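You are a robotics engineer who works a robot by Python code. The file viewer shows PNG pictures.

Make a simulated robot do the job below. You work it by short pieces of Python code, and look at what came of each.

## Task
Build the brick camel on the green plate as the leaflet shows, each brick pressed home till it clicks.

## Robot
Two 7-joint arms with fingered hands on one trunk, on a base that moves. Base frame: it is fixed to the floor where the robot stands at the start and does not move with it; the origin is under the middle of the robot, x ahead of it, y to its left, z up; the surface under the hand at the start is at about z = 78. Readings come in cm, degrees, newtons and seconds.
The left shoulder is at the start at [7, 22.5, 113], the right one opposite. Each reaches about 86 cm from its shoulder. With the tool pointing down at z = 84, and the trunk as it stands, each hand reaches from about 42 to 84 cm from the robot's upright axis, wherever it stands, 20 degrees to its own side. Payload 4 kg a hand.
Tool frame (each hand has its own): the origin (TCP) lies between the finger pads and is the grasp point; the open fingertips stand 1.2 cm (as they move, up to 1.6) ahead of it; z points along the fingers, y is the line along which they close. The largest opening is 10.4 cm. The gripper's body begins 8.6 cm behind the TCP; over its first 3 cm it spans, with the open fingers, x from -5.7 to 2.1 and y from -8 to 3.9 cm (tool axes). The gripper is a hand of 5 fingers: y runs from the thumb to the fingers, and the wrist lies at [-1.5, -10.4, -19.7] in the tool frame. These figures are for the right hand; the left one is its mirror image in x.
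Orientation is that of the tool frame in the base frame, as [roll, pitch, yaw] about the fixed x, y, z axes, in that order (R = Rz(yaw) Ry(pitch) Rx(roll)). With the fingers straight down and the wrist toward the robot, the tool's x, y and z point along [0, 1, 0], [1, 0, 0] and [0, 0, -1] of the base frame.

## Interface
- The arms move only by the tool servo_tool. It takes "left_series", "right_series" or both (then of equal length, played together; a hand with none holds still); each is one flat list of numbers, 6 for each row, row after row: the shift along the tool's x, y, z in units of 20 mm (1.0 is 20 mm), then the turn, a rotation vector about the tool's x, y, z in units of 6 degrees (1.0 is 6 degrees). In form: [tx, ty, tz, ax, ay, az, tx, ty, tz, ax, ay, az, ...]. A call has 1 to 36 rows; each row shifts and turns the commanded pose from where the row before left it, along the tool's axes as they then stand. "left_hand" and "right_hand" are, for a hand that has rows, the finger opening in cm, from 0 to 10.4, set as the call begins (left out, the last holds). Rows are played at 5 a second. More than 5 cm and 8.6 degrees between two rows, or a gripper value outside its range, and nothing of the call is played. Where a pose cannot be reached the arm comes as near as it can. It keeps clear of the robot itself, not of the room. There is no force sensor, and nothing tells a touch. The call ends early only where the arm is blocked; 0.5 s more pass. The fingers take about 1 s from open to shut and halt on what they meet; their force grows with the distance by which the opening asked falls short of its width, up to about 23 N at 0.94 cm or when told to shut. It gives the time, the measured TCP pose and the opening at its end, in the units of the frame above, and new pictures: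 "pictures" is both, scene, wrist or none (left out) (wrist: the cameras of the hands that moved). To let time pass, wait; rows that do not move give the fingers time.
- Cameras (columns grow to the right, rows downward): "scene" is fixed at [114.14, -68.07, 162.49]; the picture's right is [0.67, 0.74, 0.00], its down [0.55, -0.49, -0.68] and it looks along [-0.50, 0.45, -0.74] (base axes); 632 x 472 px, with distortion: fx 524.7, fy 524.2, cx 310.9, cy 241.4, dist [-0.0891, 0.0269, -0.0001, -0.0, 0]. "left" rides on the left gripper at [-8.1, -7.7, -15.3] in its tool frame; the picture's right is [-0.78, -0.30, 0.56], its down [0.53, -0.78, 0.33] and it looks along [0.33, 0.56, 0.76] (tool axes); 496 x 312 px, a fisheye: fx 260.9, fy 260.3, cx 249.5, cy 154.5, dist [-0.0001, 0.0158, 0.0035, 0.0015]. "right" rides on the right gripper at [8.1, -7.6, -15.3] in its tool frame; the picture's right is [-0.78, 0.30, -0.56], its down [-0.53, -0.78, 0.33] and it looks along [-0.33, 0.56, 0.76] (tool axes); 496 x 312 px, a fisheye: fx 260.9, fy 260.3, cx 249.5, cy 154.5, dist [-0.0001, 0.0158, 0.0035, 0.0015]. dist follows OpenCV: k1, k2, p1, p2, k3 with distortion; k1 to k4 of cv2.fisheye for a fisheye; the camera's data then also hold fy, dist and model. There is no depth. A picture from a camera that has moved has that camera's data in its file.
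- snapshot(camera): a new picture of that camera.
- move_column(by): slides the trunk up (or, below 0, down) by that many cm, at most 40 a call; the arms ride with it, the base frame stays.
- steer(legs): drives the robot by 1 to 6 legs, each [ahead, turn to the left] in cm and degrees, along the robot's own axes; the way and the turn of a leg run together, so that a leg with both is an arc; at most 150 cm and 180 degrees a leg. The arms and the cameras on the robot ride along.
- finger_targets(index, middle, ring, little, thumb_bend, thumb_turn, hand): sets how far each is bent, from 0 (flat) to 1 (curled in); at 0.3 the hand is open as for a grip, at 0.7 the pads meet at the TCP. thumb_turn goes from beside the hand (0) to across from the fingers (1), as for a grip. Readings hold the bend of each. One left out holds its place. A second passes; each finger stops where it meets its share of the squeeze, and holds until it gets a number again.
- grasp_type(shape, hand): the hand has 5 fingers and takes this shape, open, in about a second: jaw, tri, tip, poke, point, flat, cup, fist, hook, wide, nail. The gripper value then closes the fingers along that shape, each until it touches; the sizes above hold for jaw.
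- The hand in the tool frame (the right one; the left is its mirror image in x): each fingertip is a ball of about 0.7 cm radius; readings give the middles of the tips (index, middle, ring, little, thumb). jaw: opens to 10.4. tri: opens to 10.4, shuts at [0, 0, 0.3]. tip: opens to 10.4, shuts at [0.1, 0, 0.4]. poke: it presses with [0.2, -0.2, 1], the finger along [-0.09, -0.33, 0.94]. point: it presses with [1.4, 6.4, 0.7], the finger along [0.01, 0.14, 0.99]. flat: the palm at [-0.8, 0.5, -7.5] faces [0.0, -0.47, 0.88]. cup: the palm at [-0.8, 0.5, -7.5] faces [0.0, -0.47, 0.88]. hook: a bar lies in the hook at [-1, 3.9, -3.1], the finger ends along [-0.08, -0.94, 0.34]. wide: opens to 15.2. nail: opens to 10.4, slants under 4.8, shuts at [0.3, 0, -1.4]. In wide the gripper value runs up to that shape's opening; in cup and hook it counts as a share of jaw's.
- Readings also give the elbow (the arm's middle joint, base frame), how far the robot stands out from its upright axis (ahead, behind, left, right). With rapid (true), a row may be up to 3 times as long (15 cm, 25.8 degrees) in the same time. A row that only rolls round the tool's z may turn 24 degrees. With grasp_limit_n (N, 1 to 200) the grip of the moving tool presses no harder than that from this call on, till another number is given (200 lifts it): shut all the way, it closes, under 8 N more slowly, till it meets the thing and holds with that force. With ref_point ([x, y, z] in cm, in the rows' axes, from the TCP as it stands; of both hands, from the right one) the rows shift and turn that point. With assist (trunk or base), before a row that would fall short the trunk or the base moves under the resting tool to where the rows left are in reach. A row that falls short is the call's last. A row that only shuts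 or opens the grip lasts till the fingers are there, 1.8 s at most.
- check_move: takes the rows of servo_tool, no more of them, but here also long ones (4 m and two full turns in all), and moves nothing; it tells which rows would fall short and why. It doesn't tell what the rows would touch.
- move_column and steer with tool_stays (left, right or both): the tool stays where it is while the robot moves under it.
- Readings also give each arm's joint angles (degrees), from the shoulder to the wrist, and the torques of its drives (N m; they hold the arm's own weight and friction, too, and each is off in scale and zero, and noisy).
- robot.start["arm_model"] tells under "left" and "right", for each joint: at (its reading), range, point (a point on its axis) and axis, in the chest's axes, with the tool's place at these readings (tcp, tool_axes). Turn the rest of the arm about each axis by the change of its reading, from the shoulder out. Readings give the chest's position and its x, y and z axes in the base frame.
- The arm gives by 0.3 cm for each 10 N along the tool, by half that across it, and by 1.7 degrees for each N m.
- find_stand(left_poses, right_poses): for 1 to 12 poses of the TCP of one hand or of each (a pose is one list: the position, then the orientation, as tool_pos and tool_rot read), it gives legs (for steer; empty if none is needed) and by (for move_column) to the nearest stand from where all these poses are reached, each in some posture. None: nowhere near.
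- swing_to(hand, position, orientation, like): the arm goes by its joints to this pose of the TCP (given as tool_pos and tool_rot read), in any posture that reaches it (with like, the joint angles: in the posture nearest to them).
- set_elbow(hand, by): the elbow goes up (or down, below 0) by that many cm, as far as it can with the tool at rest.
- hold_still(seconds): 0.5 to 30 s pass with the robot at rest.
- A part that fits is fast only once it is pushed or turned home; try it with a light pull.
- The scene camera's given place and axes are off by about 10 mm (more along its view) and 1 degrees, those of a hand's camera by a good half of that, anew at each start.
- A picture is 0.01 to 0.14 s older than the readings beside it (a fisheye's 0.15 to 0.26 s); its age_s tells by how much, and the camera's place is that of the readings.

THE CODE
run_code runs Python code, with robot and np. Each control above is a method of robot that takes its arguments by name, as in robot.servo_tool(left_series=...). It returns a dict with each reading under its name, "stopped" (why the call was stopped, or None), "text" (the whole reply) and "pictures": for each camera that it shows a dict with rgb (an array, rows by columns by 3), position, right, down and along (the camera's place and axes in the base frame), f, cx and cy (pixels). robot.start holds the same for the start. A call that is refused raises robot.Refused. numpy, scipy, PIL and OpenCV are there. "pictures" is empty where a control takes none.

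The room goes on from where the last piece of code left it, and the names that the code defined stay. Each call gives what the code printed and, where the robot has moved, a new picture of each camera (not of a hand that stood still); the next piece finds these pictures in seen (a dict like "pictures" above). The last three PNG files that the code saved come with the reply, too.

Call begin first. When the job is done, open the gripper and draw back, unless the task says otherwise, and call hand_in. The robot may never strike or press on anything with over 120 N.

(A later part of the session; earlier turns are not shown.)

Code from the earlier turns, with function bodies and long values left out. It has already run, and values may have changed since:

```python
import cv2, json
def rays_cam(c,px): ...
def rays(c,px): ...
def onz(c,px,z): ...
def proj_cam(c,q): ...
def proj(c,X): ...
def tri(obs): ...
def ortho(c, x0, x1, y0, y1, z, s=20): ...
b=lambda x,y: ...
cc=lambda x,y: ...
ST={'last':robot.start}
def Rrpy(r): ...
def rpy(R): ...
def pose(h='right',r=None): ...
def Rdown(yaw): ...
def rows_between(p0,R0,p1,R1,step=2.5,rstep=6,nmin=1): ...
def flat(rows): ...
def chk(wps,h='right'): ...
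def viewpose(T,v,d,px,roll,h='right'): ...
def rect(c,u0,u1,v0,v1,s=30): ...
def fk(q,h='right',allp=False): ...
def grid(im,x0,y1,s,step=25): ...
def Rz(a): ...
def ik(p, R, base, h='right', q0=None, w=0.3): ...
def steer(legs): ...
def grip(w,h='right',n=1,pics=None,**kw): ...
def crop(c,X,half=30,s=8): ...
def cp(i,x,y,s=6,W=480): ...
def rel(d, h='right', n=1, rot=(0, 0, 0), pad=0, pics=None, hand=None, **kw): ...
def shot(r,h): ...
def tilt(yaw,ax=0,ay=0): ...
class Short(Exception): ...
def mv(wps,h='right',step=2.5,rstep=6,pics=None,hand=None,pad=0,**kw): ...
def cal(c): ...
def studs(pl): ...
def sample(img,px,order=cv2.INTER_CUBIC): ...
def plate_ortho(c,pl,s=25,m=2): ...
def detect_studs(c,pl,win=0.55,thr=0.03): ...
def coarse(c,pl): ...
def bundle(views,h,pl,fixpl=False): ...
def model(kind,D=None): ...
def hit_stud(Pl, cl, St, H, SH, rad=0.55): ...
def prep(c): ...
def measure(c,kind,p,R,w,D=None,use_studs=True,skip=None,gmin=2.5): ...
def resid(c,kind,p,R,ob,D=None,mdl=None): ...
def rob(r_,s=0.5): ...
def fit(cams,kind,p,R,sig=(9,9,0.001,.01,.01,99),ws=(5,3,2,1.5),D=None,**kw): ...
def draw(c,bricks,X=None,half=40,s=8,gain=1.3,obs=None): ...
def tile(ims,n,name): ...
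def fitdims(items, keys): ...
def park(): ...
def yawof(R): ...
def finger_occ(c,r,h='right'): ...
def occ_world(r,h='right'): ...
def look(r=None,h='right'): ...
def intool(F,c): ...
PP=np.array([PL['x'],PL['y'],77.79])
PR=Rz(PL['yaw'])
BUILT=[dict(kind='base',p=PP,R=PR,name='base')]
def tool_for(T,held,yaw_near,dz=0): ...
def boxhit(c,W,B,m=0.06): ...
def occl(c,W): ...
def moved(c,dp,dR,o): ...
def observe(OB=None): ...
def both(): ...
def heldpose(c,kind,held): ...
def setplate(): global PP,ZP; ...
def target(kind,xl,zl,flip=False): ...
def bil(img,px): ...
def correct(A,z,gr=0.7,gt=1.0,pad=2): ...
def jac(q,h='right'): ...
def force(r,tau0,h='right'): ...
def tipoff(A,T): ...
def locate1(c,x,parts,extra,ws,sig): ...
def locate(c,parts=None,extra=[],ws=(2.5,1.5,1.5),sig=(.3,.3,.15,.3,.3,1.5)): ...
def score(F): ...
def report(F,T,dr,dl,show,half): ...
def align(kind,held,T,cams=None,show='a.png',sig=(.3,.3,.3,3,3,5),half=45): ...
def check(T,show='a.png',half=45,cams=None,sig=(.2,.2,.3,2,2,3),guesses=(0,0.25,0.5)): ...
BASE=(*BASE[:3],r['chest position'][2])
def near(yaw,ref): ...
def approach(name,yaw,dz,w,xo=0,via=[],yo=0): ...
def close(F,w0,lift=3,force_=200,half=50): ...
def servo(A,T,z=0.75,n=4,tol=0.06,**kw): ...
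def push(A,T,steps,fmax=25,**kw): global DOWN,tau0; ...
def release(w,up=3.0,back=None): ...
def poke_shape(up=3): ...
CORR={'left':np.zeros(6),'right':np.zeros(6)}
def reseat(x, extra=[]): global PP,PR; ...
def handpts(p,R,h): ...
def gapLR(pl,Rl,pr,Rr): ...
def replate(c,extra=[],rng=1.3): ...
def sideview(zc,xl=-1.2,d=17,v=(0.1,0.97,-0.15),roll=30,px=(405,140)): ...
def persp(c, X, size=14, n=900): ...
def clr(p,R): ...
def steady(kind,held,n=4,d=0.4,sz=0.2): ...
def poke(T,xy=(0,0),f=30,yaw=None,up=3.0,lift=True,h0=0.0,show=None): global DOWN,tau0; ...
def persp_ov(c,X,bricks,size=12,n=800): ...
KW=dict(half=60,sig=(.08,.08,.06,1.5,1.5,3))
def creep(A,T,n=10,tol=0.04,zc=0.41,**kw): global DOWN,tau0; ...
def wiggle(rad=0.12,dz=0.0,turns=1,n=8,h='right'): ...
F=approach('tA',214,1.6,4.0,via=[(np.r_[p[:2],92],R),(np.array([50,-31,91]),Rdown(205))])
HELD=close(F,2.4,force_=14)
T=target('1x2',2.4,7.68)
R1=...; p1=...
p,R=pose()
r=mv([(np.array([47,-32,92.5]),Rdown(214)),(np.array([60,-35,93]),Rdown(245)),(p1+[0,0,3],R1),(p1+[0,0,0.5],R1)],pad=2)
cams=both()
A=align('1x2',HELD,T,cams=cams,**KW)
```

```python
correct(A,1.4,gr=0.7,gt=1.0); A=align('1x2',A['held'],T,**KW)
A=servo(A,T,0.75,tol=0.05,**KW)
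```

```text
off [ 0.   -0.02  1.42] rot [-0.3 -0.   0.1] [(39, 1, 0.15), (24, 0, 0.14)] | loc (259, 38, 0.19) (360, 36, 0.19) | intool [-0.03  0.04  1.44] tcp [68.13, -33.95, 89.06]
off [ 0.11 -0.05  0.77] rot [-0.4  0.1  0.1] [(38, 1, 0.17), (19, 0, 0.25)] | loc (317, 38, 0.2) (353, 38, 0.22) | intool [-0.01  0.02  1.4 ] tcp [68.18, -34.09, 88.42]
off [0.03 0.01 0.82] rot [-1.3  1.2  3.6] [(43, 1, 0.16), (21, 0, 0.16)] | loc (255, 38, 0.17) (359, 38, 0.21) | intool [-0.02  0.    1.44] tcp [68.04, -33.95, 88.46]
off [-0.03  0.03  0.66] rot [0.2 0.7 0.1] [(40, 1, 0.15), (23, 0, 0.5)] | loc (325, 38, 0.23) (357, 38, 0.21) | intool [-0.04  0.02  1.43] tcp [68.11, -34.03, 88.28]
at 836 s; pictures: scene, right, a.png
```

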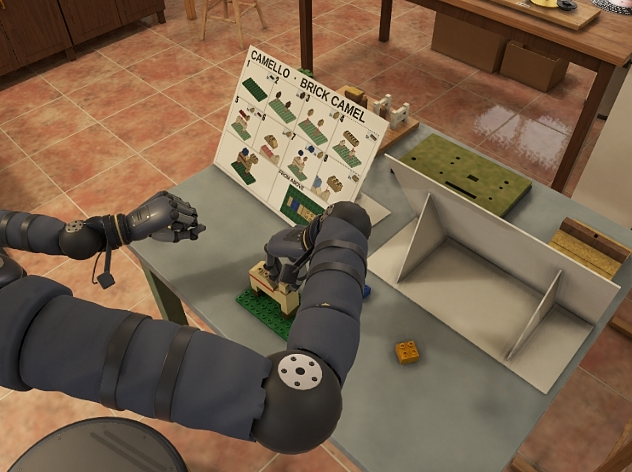

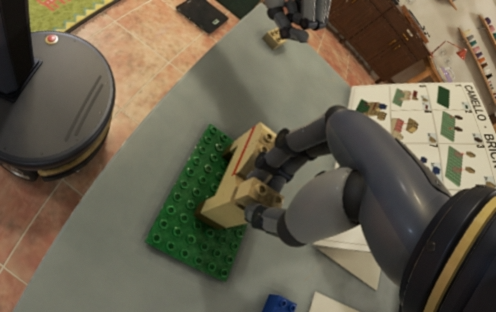

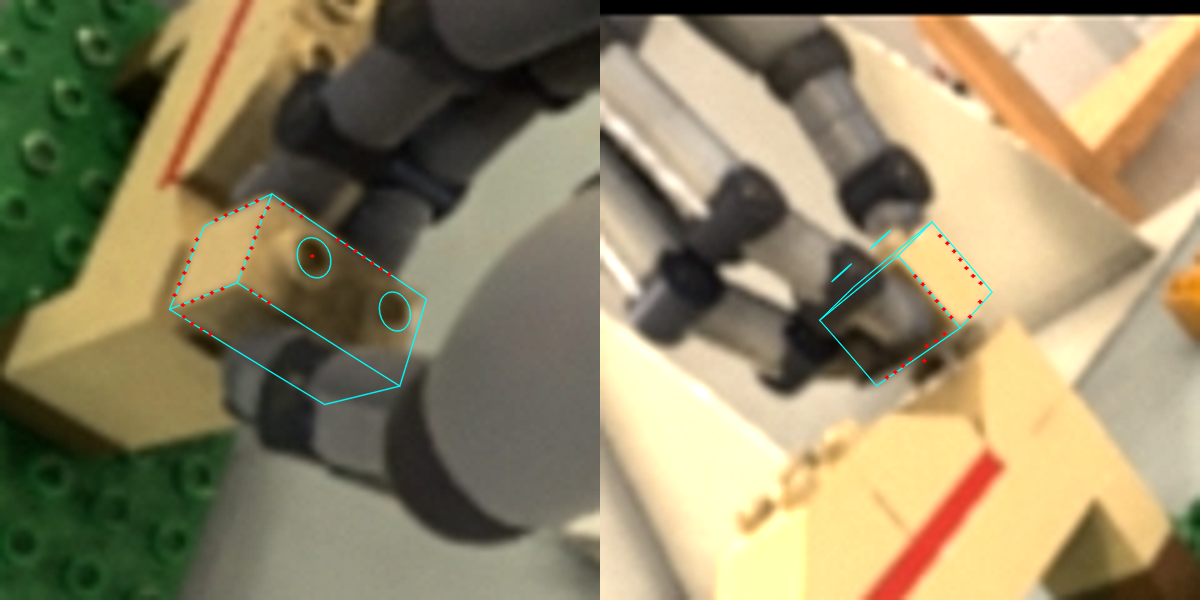

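```python
A=align('1x2',A['held'],T,**KW); print(yawof(pose()[1]))
DOWN=0; tau0=np.array(ST['last']['right_joint torques'])
A=push(A,T,[0.3,0.25,0.25],fmax=9,**KW)
```

```text
off [-0.03  0.02  0.7 ] rot [0.3 0.6 0.2] [(41, 1, 0.12), (23, 0, 0.34)] | loc (326, 38, 0.21) (355, 38, 0.2) | intool [-0.04  0.01  1.42] tcp [68.1, -34.01, 88.28]
-82.2
off [-0.1   0.01  0.41] rot [0.6 0.4 0.2] [(42, 1, 0.11), (23, 0, 0.1)] | loc (329, 38, 0.2) (356, 38, 0.2) | intool [-0.05  0.01  1.42] tcp [67.94, -33.92, 87.99]
    down 0.3 F [-0.81  0.17 -0.95]
off [-0.12  0.02  0.38] rot [ 0.3 -0.3  0.4] [(42, 1, 0.13), (25, 0, 0.21)] | loc (333, 38, 0.22) (359, 37, 0.2) | intool [-0.05  0.03  1.41] tcp [67.94, -33.91, 87.94]
    down 0.55 F [-0.3  -0.23  2.56]
off [-0.13  0.02  0.33] rot [ 0.1 -2.2  0.1] [(38, 1, 0.16), (22, 0, 0.3)] | loc (326, 38, 0.24) (356, 38, 0.19) | intool [-0.02  0.01  1.38] tcp [67.96, -34.03, 87.81]
    down 0.8 F [ 0.55 -0.51  6.26]
at 839 s; pictures: scene, right, a.png
```

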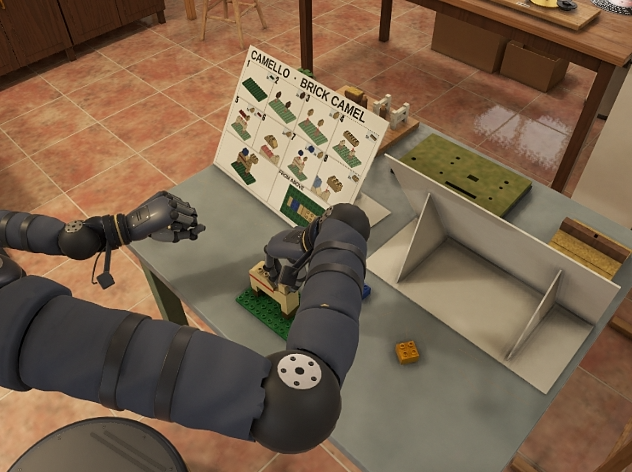

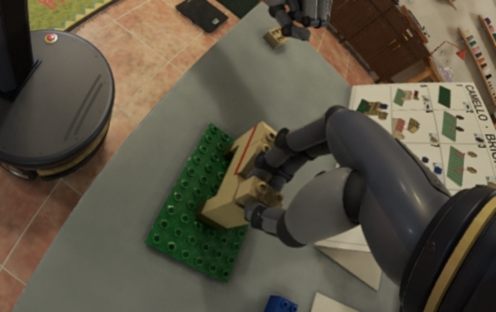

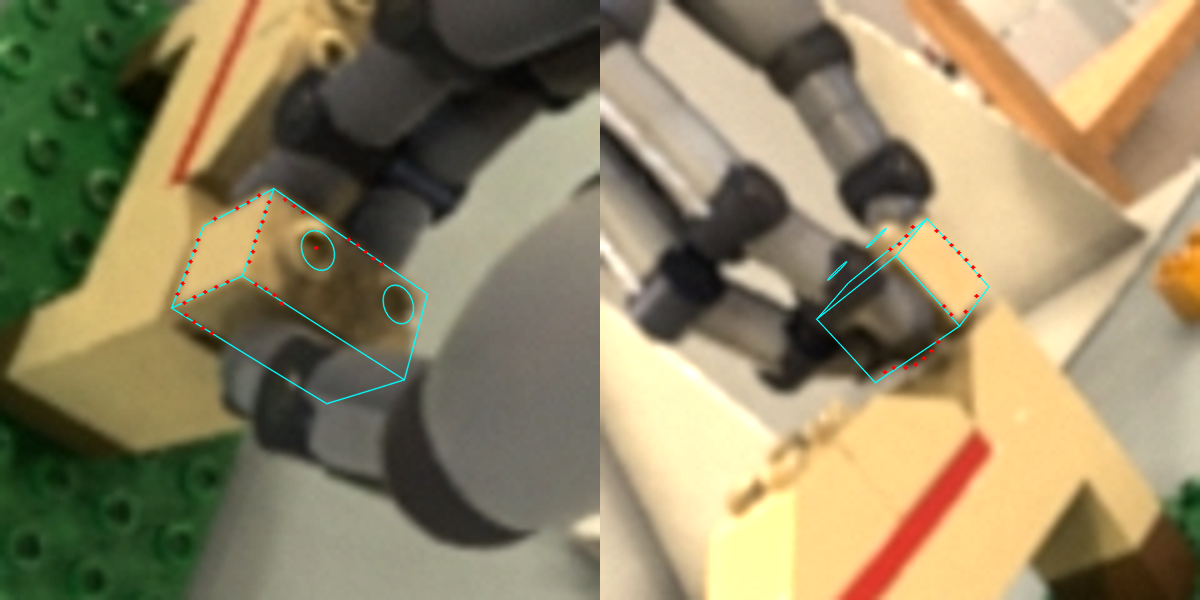

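```python
rel([0,0,0.4],n=2,pad=1); DOWN-=0.4
A=align('1x2',A['held'],T,**KW); print(force(ST['last'],tau0))
rel(PR@[-A['e'][0],-A['e'][1],0],n=2,pad=2)
A=align('1x2',A['held'],T,**KW); print(force(ST['last'],tau0))
```

```text
off [-0.01  0.05  0.3 ] rot [-0.6 -1.6 -0.9] [(38, 1, 0.15), (22, 0, 0.28)] | loc (332, 38, 0.2) (357, 38, 0.21) | intool [0.01 0.02 1.45] tcp [67.92, -33.96, 87.92]
[-0.62  0.52 -1.14]
off [-0.01  0.04  0.29] rot [-0.8 -0.9 -1. ] [(37, 1, 0.15), (22, 0, 0.42)] | loc (323, 38, 0.21) (357, 36, 0.19) | intool [-0.02  0.01  1.48] tcp [67.92, -33.98, 87.93]
[-0.09 -0.39 -0.24]
at 841 s; pictures: scene, a.png
```

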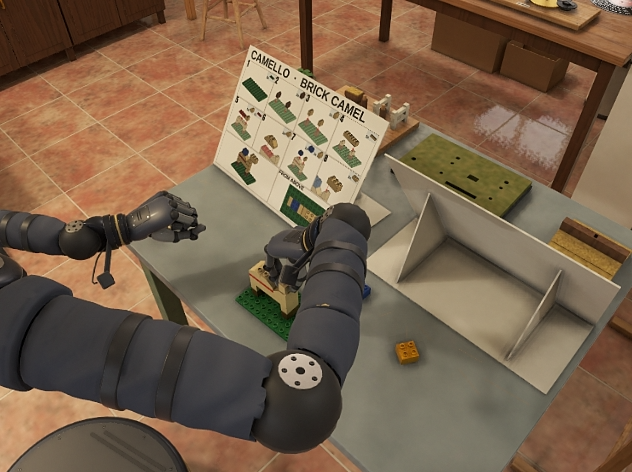

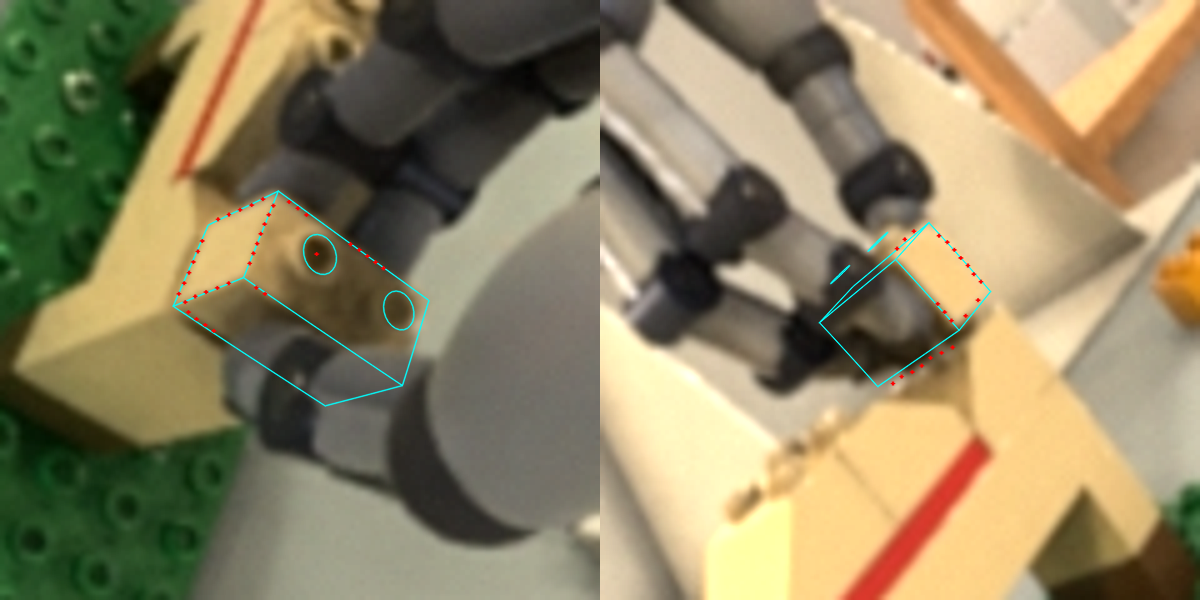

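```python
A=push(A,T,[0.3,0.25,0.25],fmax=10,**KW)
```

```text
off [0.03 0.06 0.2 ] rot [ 0.  -1.6 -0.9] [(37, 1, 0.22), (22, 0, 0.22)] | loc (316, 38, 0.23) (354, 37, 0.21) | intool [-0.04 -0.02  1.43] tcp [68.04, -34.06, 87.78]
    down 0.7 F [ 0.05 -0.52  3.06]
off [0.02 0.05 0.05] rot [ 0.5 -1.4 -0.4] [(30, 1, 0.14), (13, 0, 0.14)] | loc (314, 38, 0.21) (339, 37, 0.19) | intool [-0.04  0.    1.44] tcp [67.98, -34.06, 87.58]
    down 0.95 F [-0.55 -0.19  4.61]
off [ 0.01  0.04 -0.09] rot [ 0.2 -1.1 -0.4] [(28, 1, 0.14), (15, 0, 0.16)] | loc (317, 38, 0.21) (340, 37, 0.2) | intool [-0.04  0.01  1.41] tcp [67.93, -34.0, 87.48]
    down 1.2 F [-1.   -0.18  4.72]
at 844 s; pictures: scene, right, a.png
```

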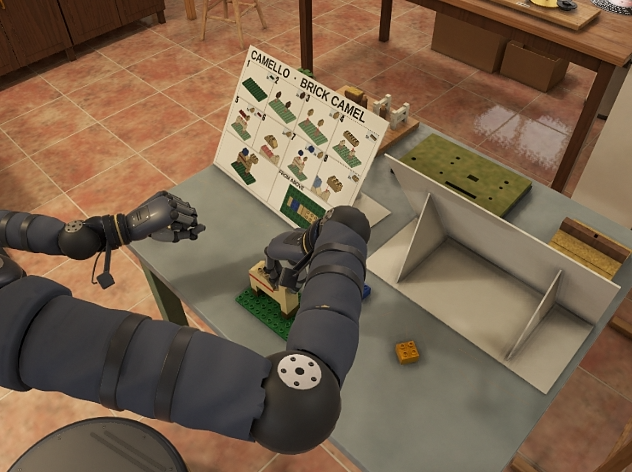

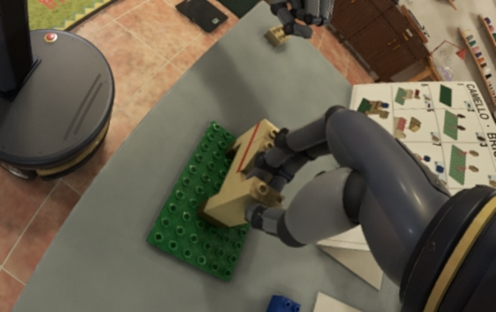

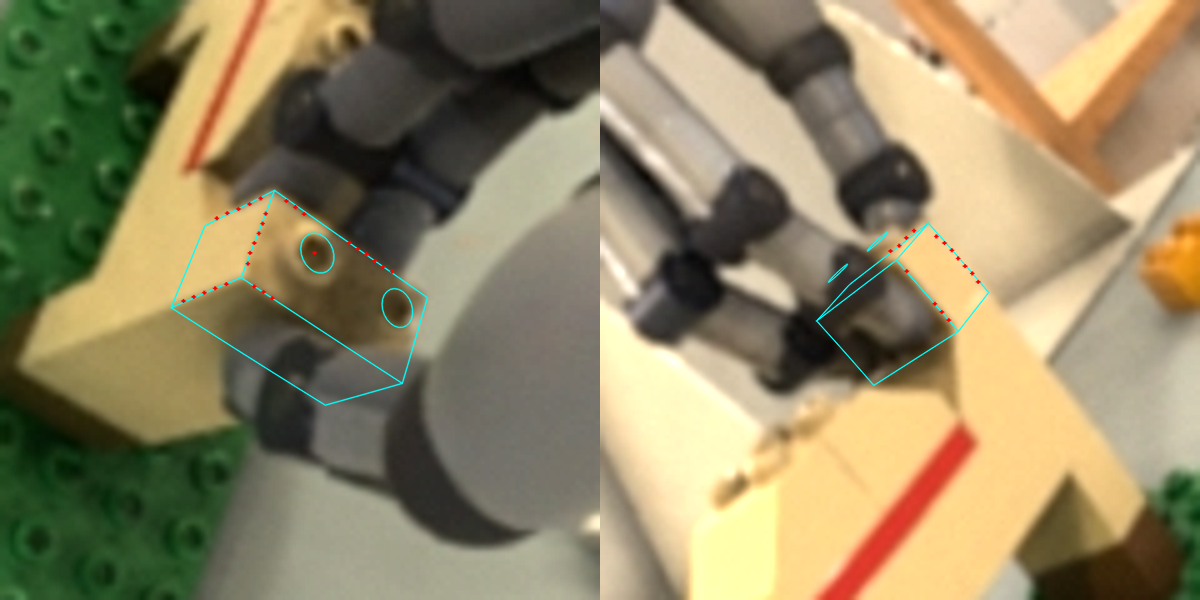

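```python
A=push(A,T,[0.25,0.25],fmax=12,**KW)
release(3.2,back=0.6,up=4.5)
cams=both(); A=check(T,cams=cams,half=60)
```

```text
off [ 0.01  0.04 -0.11] rot [-0.4 -1.  -0.3] [(29, 1, 0.13), (15, 0, 0.16)] | loc (323, 38, 0.21) (338, 37, 0.2) | intool [-0.03  0.02  1.39] tcp [67.92, -34.0, 87.44]
    down 1.45 F [ 0.68 -0.28  9.14]
off [ 0.01  0.03 -0.12] rot [-0.8 -1.  -0.2] [(29, 1, 0.13), (19, 0, 0.19)] | loc (322, 38, 0.21) (340, 37, 0.2) | intool [ 0.02 -0.01  1.34] tcp [67.9, -33.9, 87.39]
    down 1.7 F [ 1.49 -0.8  11.19]
F after unloading [-0.62  0.05  3.9 ]
off [ 0.03  0.06 -0.08] rot [ 0.8 -0.6 -0.4] [(33, 2, 0.17), (30, 0, 0.1)] | loc (294, 38, 0.23) (337, 37, 0.2) | intool [-0.04 -0.02  5.6 ] tcp [68.15, -33.9, 91.67]
at 852 s; pictures: scene, right, a.png
```

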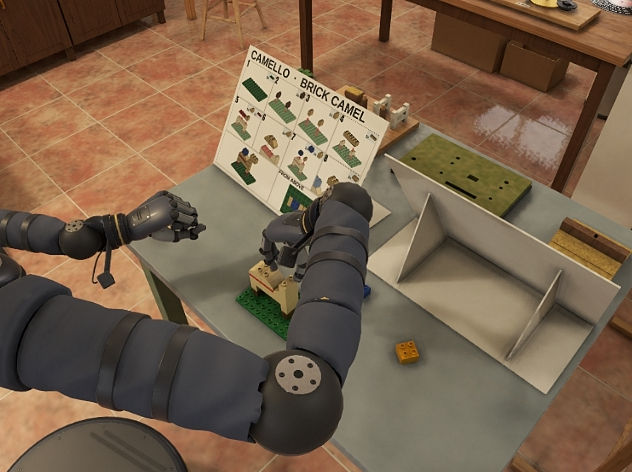

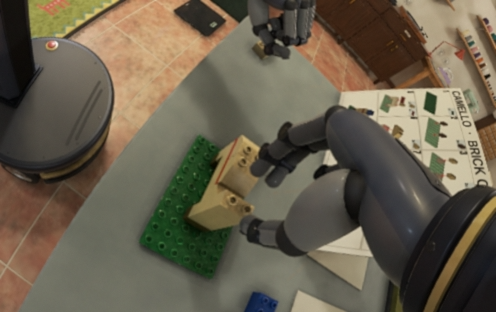

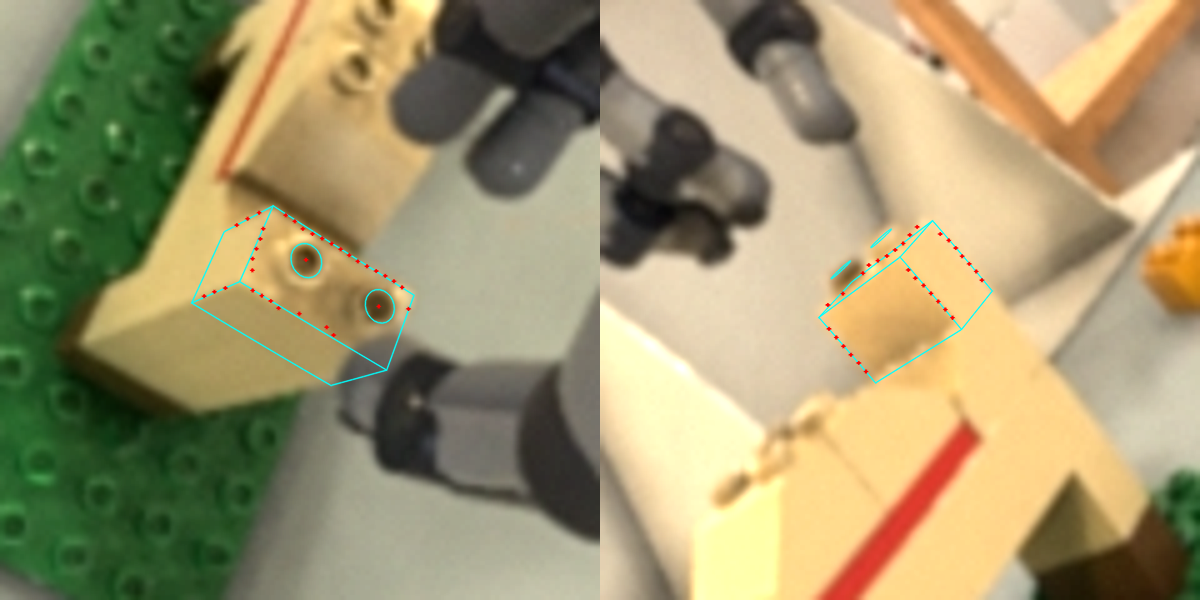

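```python
T['name']='neck'; BUILT.append(T)
c=seen['scene']
def sray(px,z):
    K=np.array([[524.7,0,310.9],[0,524.2,241.4],[0,0,1]]); u=cv2.undistortPoints(np.array([[px]],float),K,np.array([-0.0891,0.0269,-0.0001,0,0]))[0,0]
    d=u[0]*np.array(c['right'])+u[1]*np.array(c['down'])+np.array(c['along']); o=np.array(c['position']); return o+d*(z-o[2])/d[2]
for px,z in [((363,266),78),((545,392),78),((386,157),105),((617,285),105),((386,157),100),((617,285),100),((359,288),79.7),((332,256),78)]: print(px,sray(px,z))
for P,y in [([73.2,-20.9,79.3],181),([73.2,-20.9,85],181),([72,-27,92],185),([62.5,-34.5,91],186),([62.5,-34.5,93],186),([62.5,-34.5,88.2],186)]:
    print(P,y,ik(np.array(P),Rdown(y),BASE,'right',q0=[52.5, 66.9, -70.2, 127.4, 32.5, -76.4, 77.3]))
```

```text
(363, 266) [ 69.09 -12.67  78.  ]
(545, 392) [111.01  -9.63  78.  ]
(386, 157) [ 68.86  -9.44 105.  ]
(617, 285) [110.34  -6.07 105.  ]
(386, 157) [ 64.92  -4.34 100.  ]
(617, 285) [110.01  -0.67 100.  ]
(359, 288) [ 73.43 -18.47  79.7 ]
(332, 256) [ 62.71 -15.58  78.  ]
[73.2, -20.9, 79.3] 181 (array([ 35.32,  61.92, -54.2 ,  87.33,  37.04, -48.53,  53.93]), np.float64(0.0013496648183674116), np.float64(56.669928935568734))
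[73.2, -20.9, 85] 181 (array([ 40.05,  66.34, -53.92,  93.48,  42.19, -54.32,  52.57]), np.float64(0.00025676053899360385), np.float64(50.51512009077919))
[72, -27, 92] 185 (array([ 43.78,  77.97, -55.35, 112.29,  47.43, -59.68,  56.52]), np.float64(0.0007399729583166591), np.float64(31.712210179907345))
[62.5, -34.5, 91] 186 (array([ 52.64,  69.96, -69.38, 127.21,  35.59, -73.93,  75.52]), np.float64(0.0030462743937954076), np.float64(16.785997481370956))
[62.5, -34.5, 93] 186 (array([ 57.85,  70.95, -71.45, 128.43,  38.97, -75.25,  75.21]), np.float64(0.003407403068356439), np.float64(15.573053051123622))
[62.5, -34.5, 88.2] 186 (array([ 45.58,  68.27, -66.36, 125.12,  31.04, -72.07,  75.66]), np.float64(0.0025746471829687103), np.float64(18.884975272939442))
at 852 s; pictures: none, as the robot has not moved
```

```python
p,R=pose()
F=approach('blue',181,1.5,5.2,via=[(np.r_[p[:2],94],R),(np.array([73,-29,94]),Rdown(230)),(np.array([73.2,-23,91]),Rdown(181))])
```

```text
[ 73.44 -20.78  77.79] 0.3 [(74, 4, 0.1)] intool [-0.28  0.1   6.62]
[ 73.24 -20.85  77.79] 0.5 [(78, 4, 0.11)] intool [-0.01 -0.03  3.9 ]
[ 73.47 -20.67  77.79] 0.3 [(94, 4, 0.11)] intool [-0.12  0.18  1.56]
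[50.4, 65.3, -75.4, 88.0, 38.6, -44.8, 63.3]
at 859 s; pictures: scene, right, a.png
```

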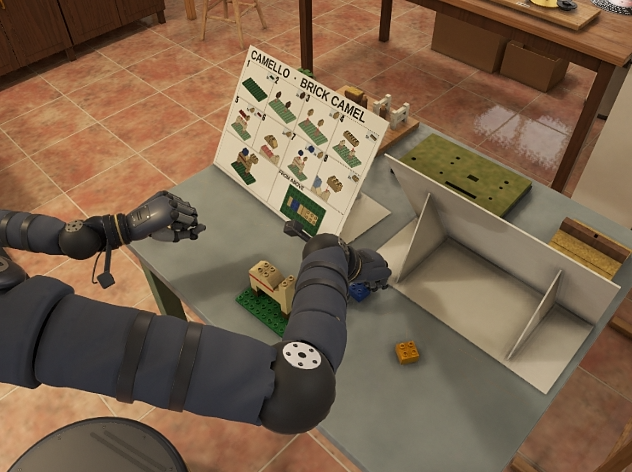

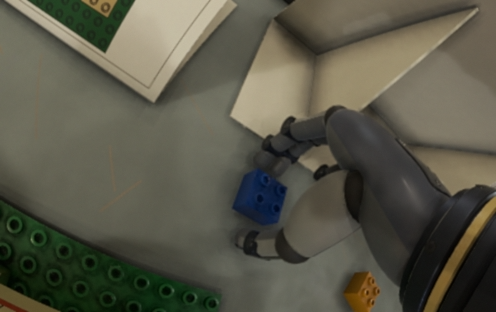

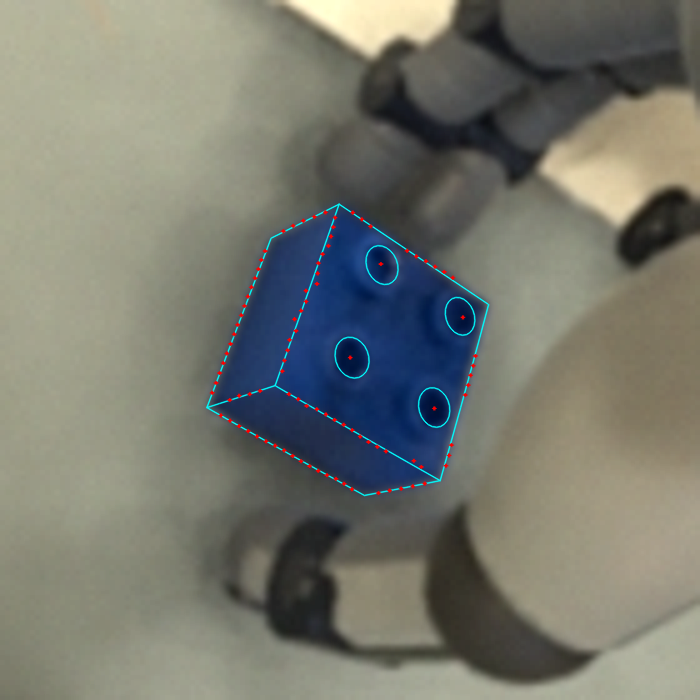

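```python
R=pose()[1]; rel(R@[-0.1,0.13,0],n=1,pad=2)
HELD=close(F,4.0,force_=14,half=60)
T=target('2x2',-3.2,8.32)
p1,R1=tool_for(T,HELD,186,2.0); print(p1,yawof(R1),rpy(R1)); print(ik(p1,R1,BASE,'right',q0=ST['last']['right_joint angles']))
```

```text
2.66 [[0.94, 2.01, 0.4], [-0.82, 2.0, 0.34], [-2.49, -0.4, -6.5], [-3.7, -0.64, -7.05], [0.05, -2.17, 0.31]]
[(67, 4, 0.08)] [ 0.08 -0.    1.37] [ 180.      0.   -179.14]
2.65 [(65, 4, 0.09)] [ 0.08 -0.01  1.39] [ 179.74    0.02 -179.33]
[ 62.57 -34.47  90.14] -173.25096282952862 [ 179.74   -0.01 -173.25]
(array([ 49.48,  69.79, -67.56, 126.68,  33.97, -72.63,  74.74]), np.float64(0.002887877474094211), np.float64(17.316982644454626))
at 865 s; pictures: scene, right, a.png
```

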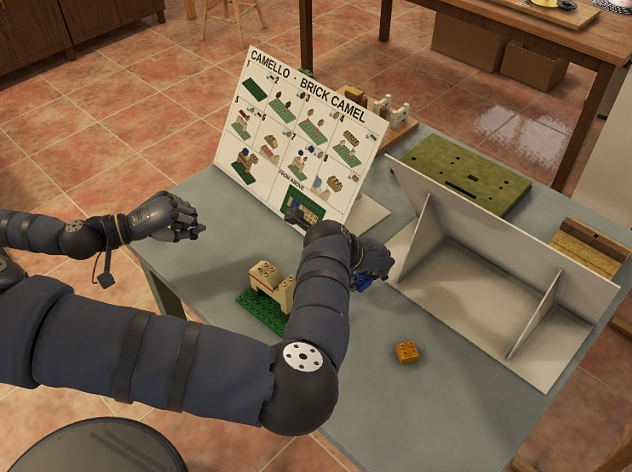

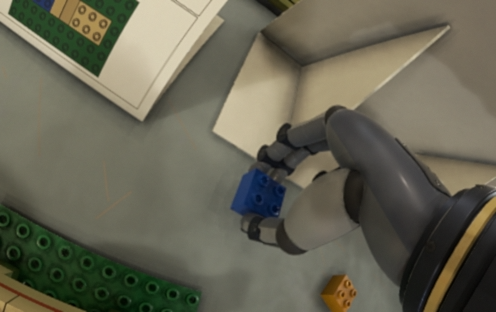

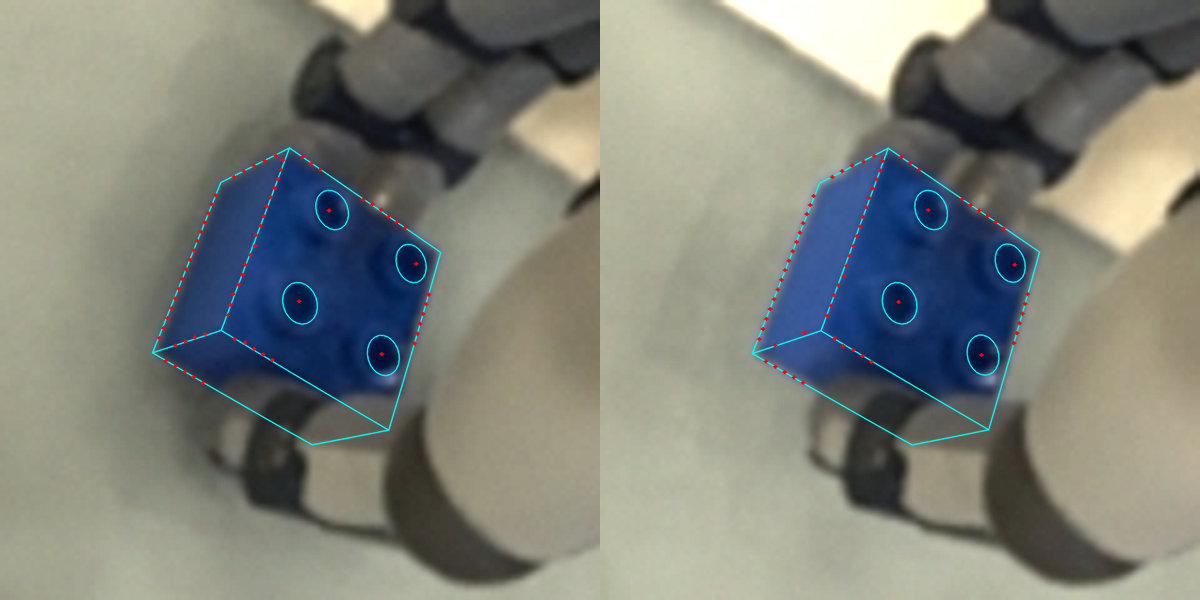

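```python
p,R=pose()
r=mv([(np.array([73,-23,92.5]),R),(np.r_[p1[:2],92.5],R1),(p1,R1)],pad=2)
print(r['right_joint angles'])
cams=both(); replate(cams[0],[T])
A=align('2x2',HELD,T,cams=cams,**KW)
```

```text
[54.2, 70.4, -73.3, 126.2, 34.6, -70.9, 76.1]
plate [ 65.48 -34.21  77.79] 6.08
   shift -0.2 -0.05 0.0 score 4.8
off [0.24 0.03 1.82] rot [ 0.3 -0.4 -1. ] [(65, 3, 0.11), (35, 0, 0.11)] | loc (341, 30, 0.31) (369, 38, 0.21) | intool [ 0.12 -0.04  1.32] tcp [62.63, -34.39, 89.95]
at 869 s; pictures: scene, right, a.png
```

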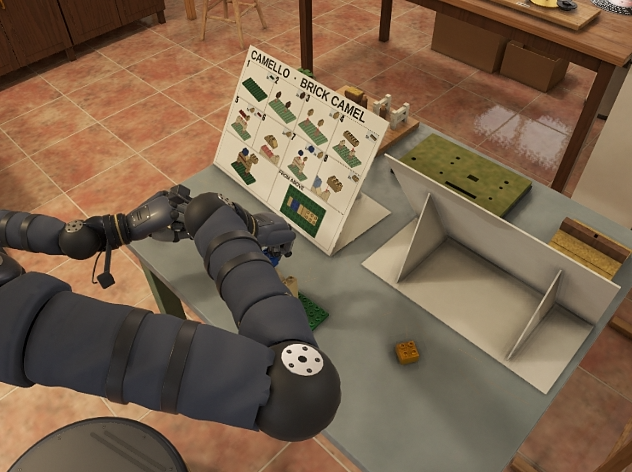

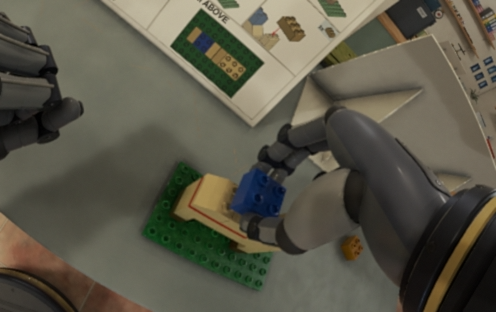

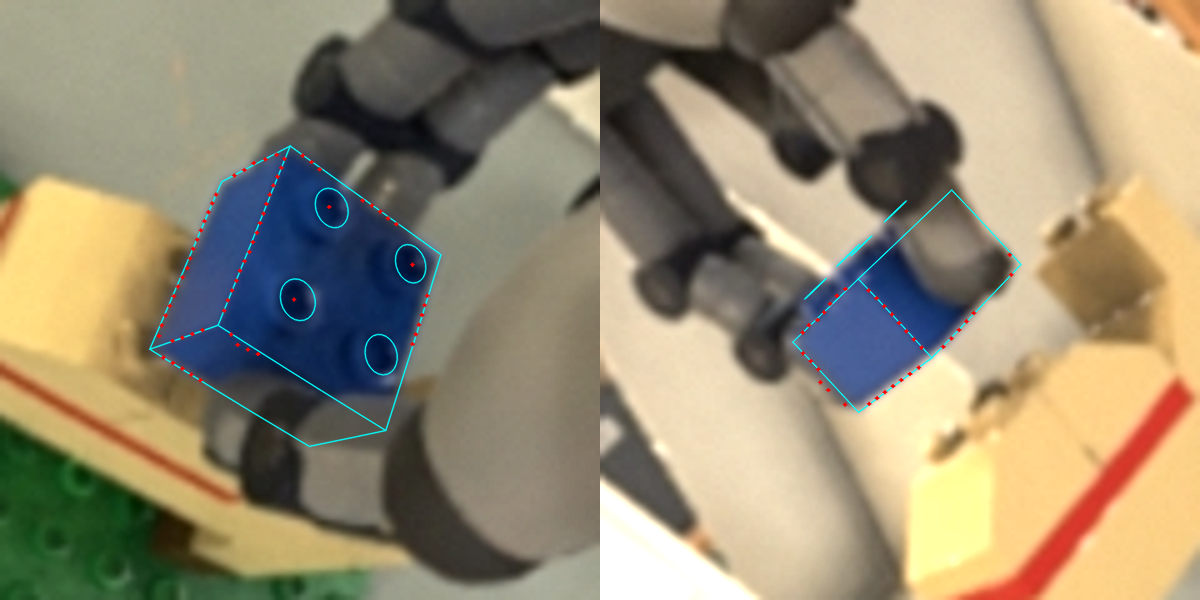

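```python
correct(A,1.2,gr=0.7,gt=1.0); A=align('2x2',A['held'],T,**KW)
A=servo(A,T,0.7,tol=0.05,**KW)
```

```text
off [ 0.03 -0.09  1.3 ] rot [ 0.   0.3 -0.2] [(68, 4, 0.14), (28, 0, 0.12)] | loc (335, 30, 0.3) (366, 38, 0.22) | intool [ 0.07 -0.02  1.35] tcp [62.53, -34.56, 89.49]
off [-0.09  0.01  0.81] rot [0.2 0.2 0.6] [(68, 4, 0.11), (30, 0, 0.14)] | loc (325, 30, 0.28) (367, 39, 0.22) | intool [ 0.08 -0.02  1.34] tcp [62.35, -34.45, 88.97]
off [-0.02 -0.01  0.71] rot [-0.5  0.6  1.8] [(68, 4, 0.11), (28, 0, 0.13)] | loc (317, 30, 0.24) (363, 39, 0.22) | intool [ 0.02 -0.04  1.33] tcp [62.39, -34.34, 88.8]
off [ 0.03 -0.03  0.66] rot [ 0.3  0.2 -0.3] [(68, 4, 0.1), (25, 0, 0.15)] | loc (319, 30, 0.28) (363, 38, 0.2) | intool [ 0.05 -0.03  1.36] tcp [62.52, -34.4, 88.79]
at 874 s; pictures: scene, right, a.png
```

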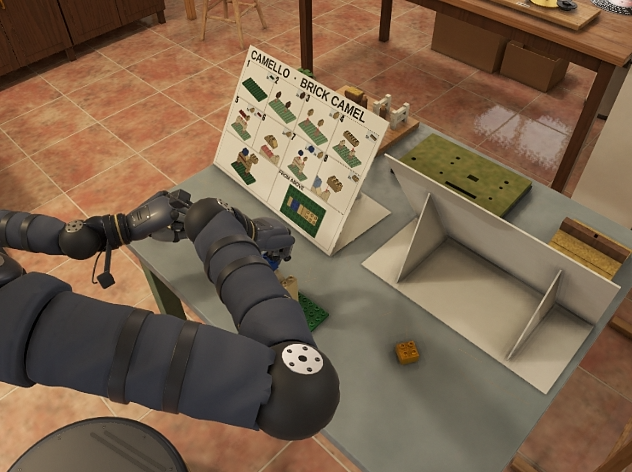

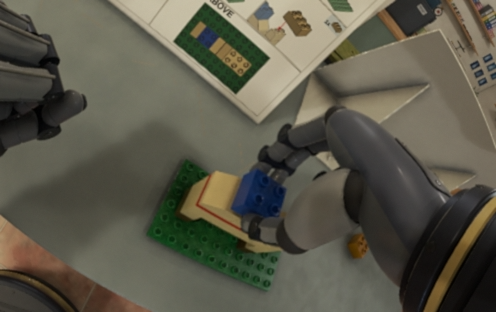

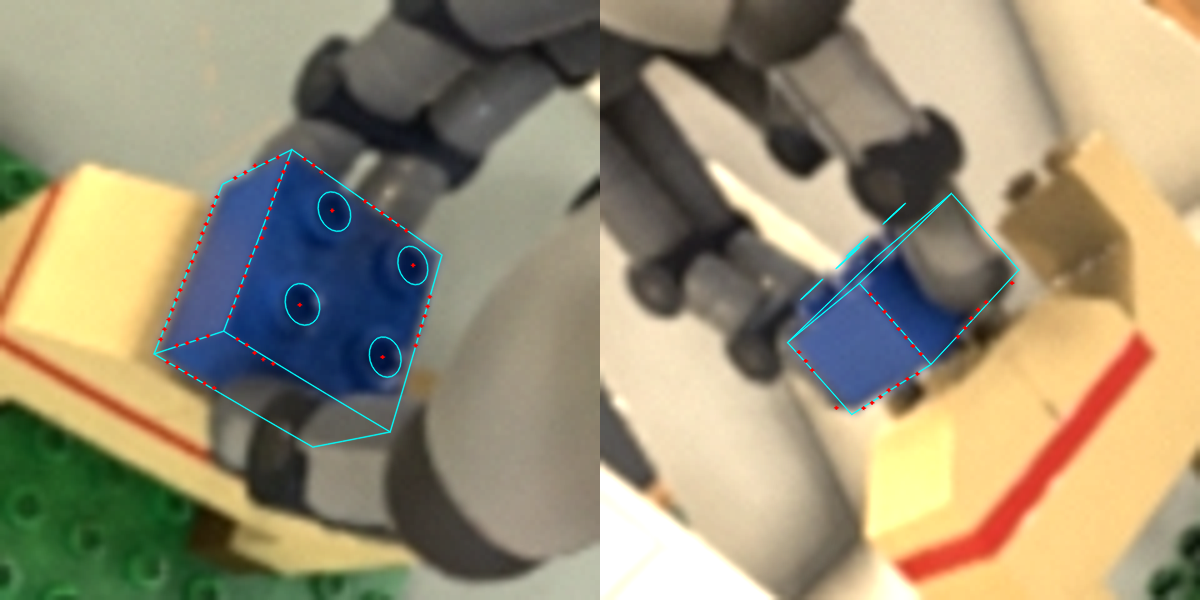

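```python
DOWN=0; tau0=np.array(ST['last']['right_joint torques'])
A=push(A,T,[0.3,0.25],fmax=5,**KW)
```

```text
off [0.08 0.02 0.41] rot [0.4 0.9 0.5] [(61, 3, 0.1), (28, 0, 0.11)] | loc (319, 30, 0.27) (364, 38, 0.21) | intool [ 0.04 -0.01  1.37] tcp [62.51, -34.32, 88.63]
    down 0.3 F [-0.52  2.29 -1.92]
off [0.08 0.04 0.39] rot [0.2 1.2 0.7] [(63, 3, 0.07), (27, 0, 0.13)] | loc (322, 30, 0.28) (361, 36, 0.2) | intool [ 0.02 -0.01  1.35] tcp [62.49, -34.31, 88.59]
    down 0.55 F [0.16 0.76 2.58]
at 876 s; pictures: scene, a.png
```

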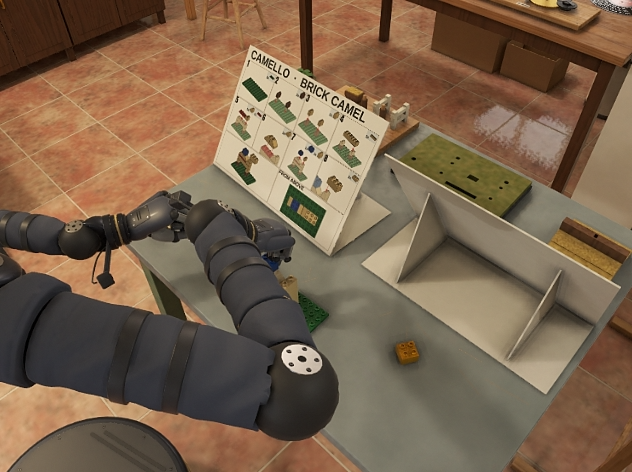

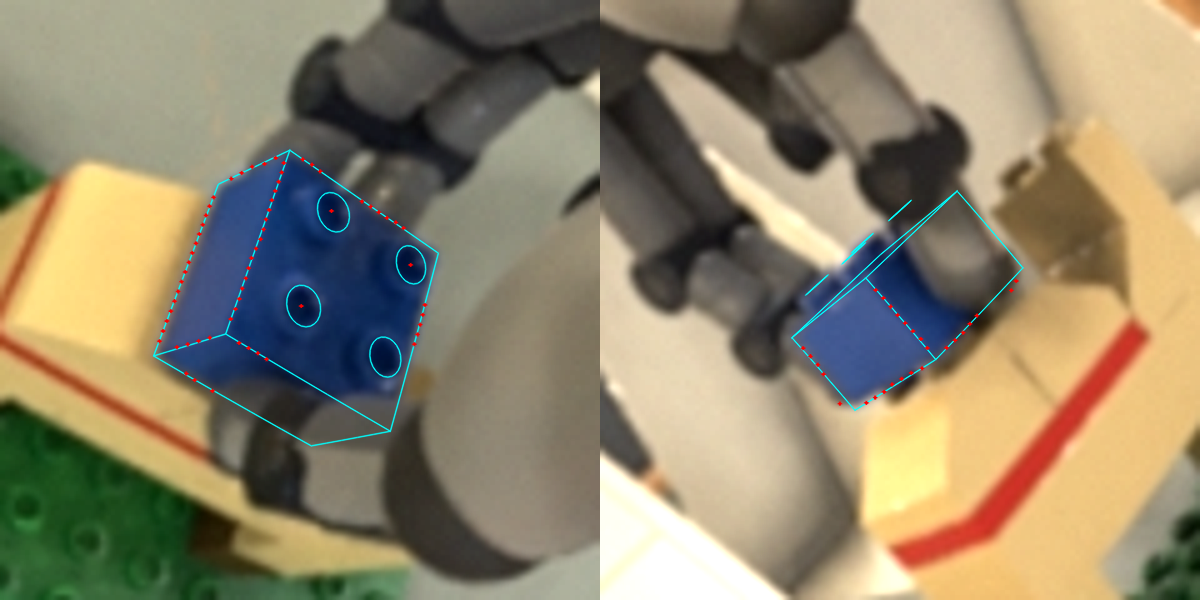

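```python
rel(PR@[-0.1,-0.04,0],n=2,pad=2); A=align('2x2',A['held'],T,**KW); print(force(ST['last'],tau0))
if A['e'][2]>0.34:
    wiggle(0.1,0.1); DOWN+=0.1; A=align('2x2',A['held'],T,**KW); print(force(ST['last'],tau0))
```

```text
off [-0.06  0.09  0.18] rot [ 2.  -0.1  1.2] [(69, 4, 0.17), (38, 0, 0.71)] | loc (319, 29, 0.32) (357, 38, 0.21) | intool [-0.02  0.06  1.4 ] tcp [62.37, -34.42, 88.43]
[1.16 1.4  2.1 ]
at 877 s; pictures: scene, a.png
```

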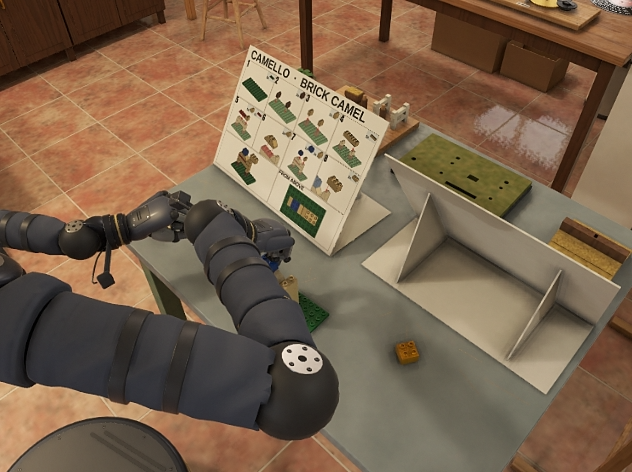

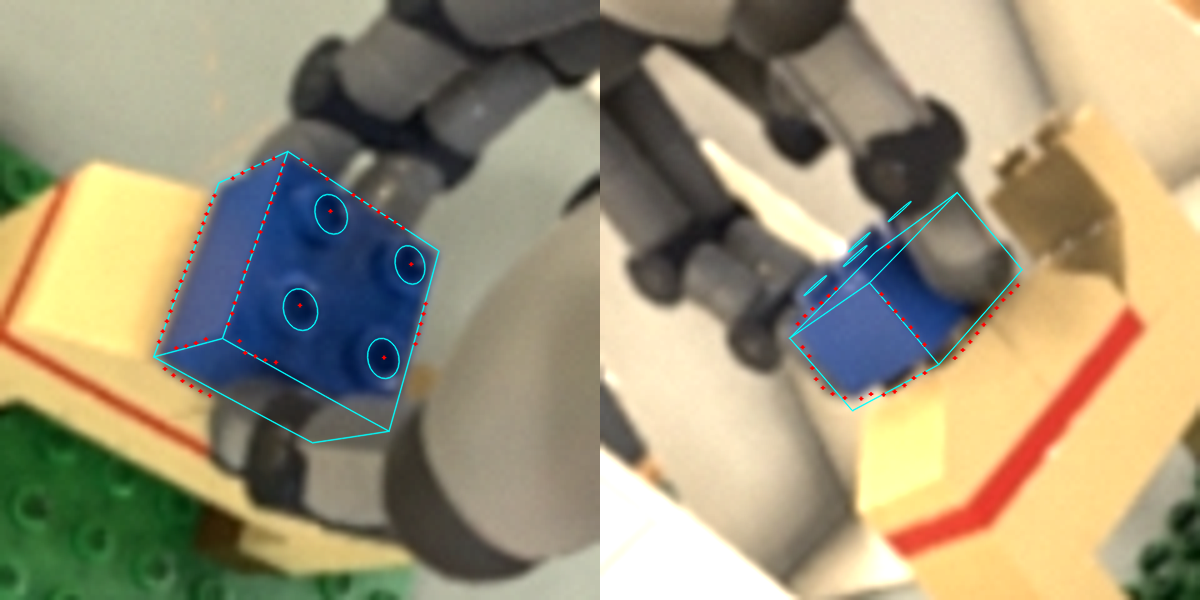

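```python
A=push(A,T,[0.3,0.3,0.3,0.25],fmax=15,**KW)
```

```text
off [-0.03  0.1   0.15] rot [ 2.4 -1.   1.2] [(66, 4, 0.19), (35, 0, 0.4)] | loc (319, 30, 0.29) (357, 38, 0.22) | intool [-0.    0.06  1.4 ] tcp [62.37, -34.41, 88.3]
    down 0.85 F [1.29 1.73 5.66]
off [ 0.04  0.09 -0.07] rot [ 0.8 -1.9  0.4] [(48, 4, 0.12), (21, 0, 0.16)] | loc (332, 30, 0.24) (350, 38, 0.2) | intool [-0.03  0.05  1.4 ] tcp [62.46, -34.38, 88.15]
    down 1.15 F [2.   0.97 8.36]
off [ 0.04  0.09 -0.12] rot [ 1.  -0.2  0. ] [(45, 4, 0.12), (18, 0, 0.23)] | loc (338, 30, 0.29) (351, 38, 0.19) | intool [-0.04  0.04  1.37] tcp [62.44, -34.38, 88.1]
    down 1.45 F [ 2.12  0.49 10.92]
off [ 0.04  0.09 -0.12] rot [ 0.8 -0.1 -0. ] [(45, 4, 0.14), (18, 0, 0.1)] | loc (323, 30, 0.26) (353, 38, 0.19) | intool [-0.05  0.04  1.34] tcp [62.43, -34.37, 88.06]
    down 1.7 F [ 2.34  1.02 13.56]
at 882 s; pictures: scene, right, a.png
```

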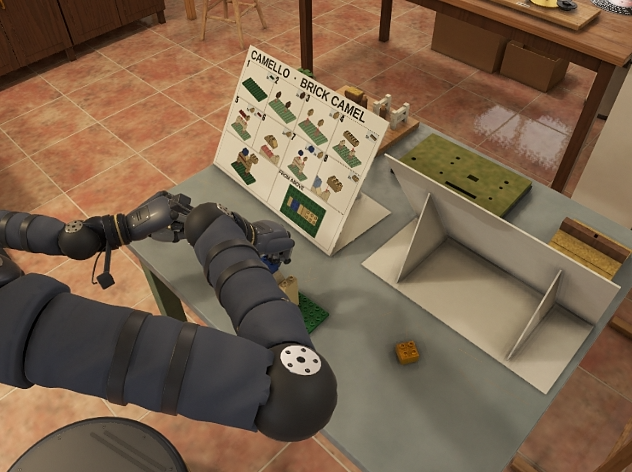

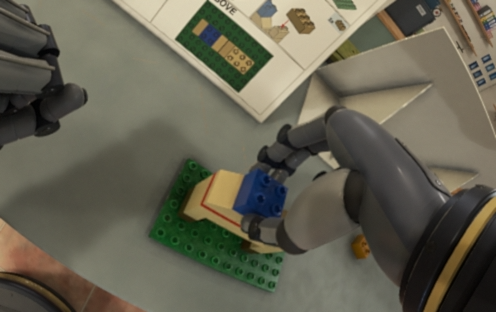

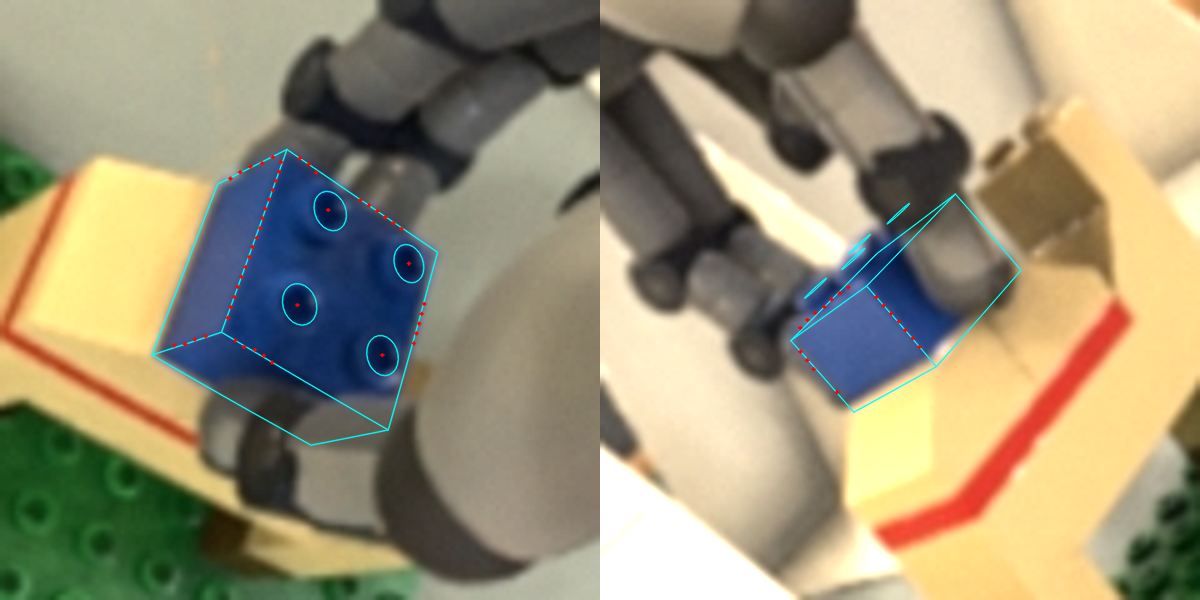

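```python
release(4.8,back=0.75,up=4.5)
cams=both(); replate(cams[0],[T]); A=check(T,cams=cams,half=60)
dl=locate(cams[1],extra=[T]); X=PP+PR@[-1,0,7.0]
tile([persp(dl,X,14,700),persp_ov(dl,X,BUILT+[T],14,700)],2,'b.png')
```

```text
F after unloading [1.17 1.79 3.  ]
plate [ 65.55 -34.35  77.79] 6.08
   shift 0.05 -0.15 0.0 score 4.2
off [0.02 0.02 0.  ] rot [0.1 0.9 0.2] [(48, 4, 0.1), (34, 0, 0.25)] | loc (290, 30, 0.33) (337, 37, 0.2) | intool [0.03 0.06 5.55] tcp [62.35, -34.7, 92.33]
at 886 s; pictures: scene, right, a.png, b.png
```

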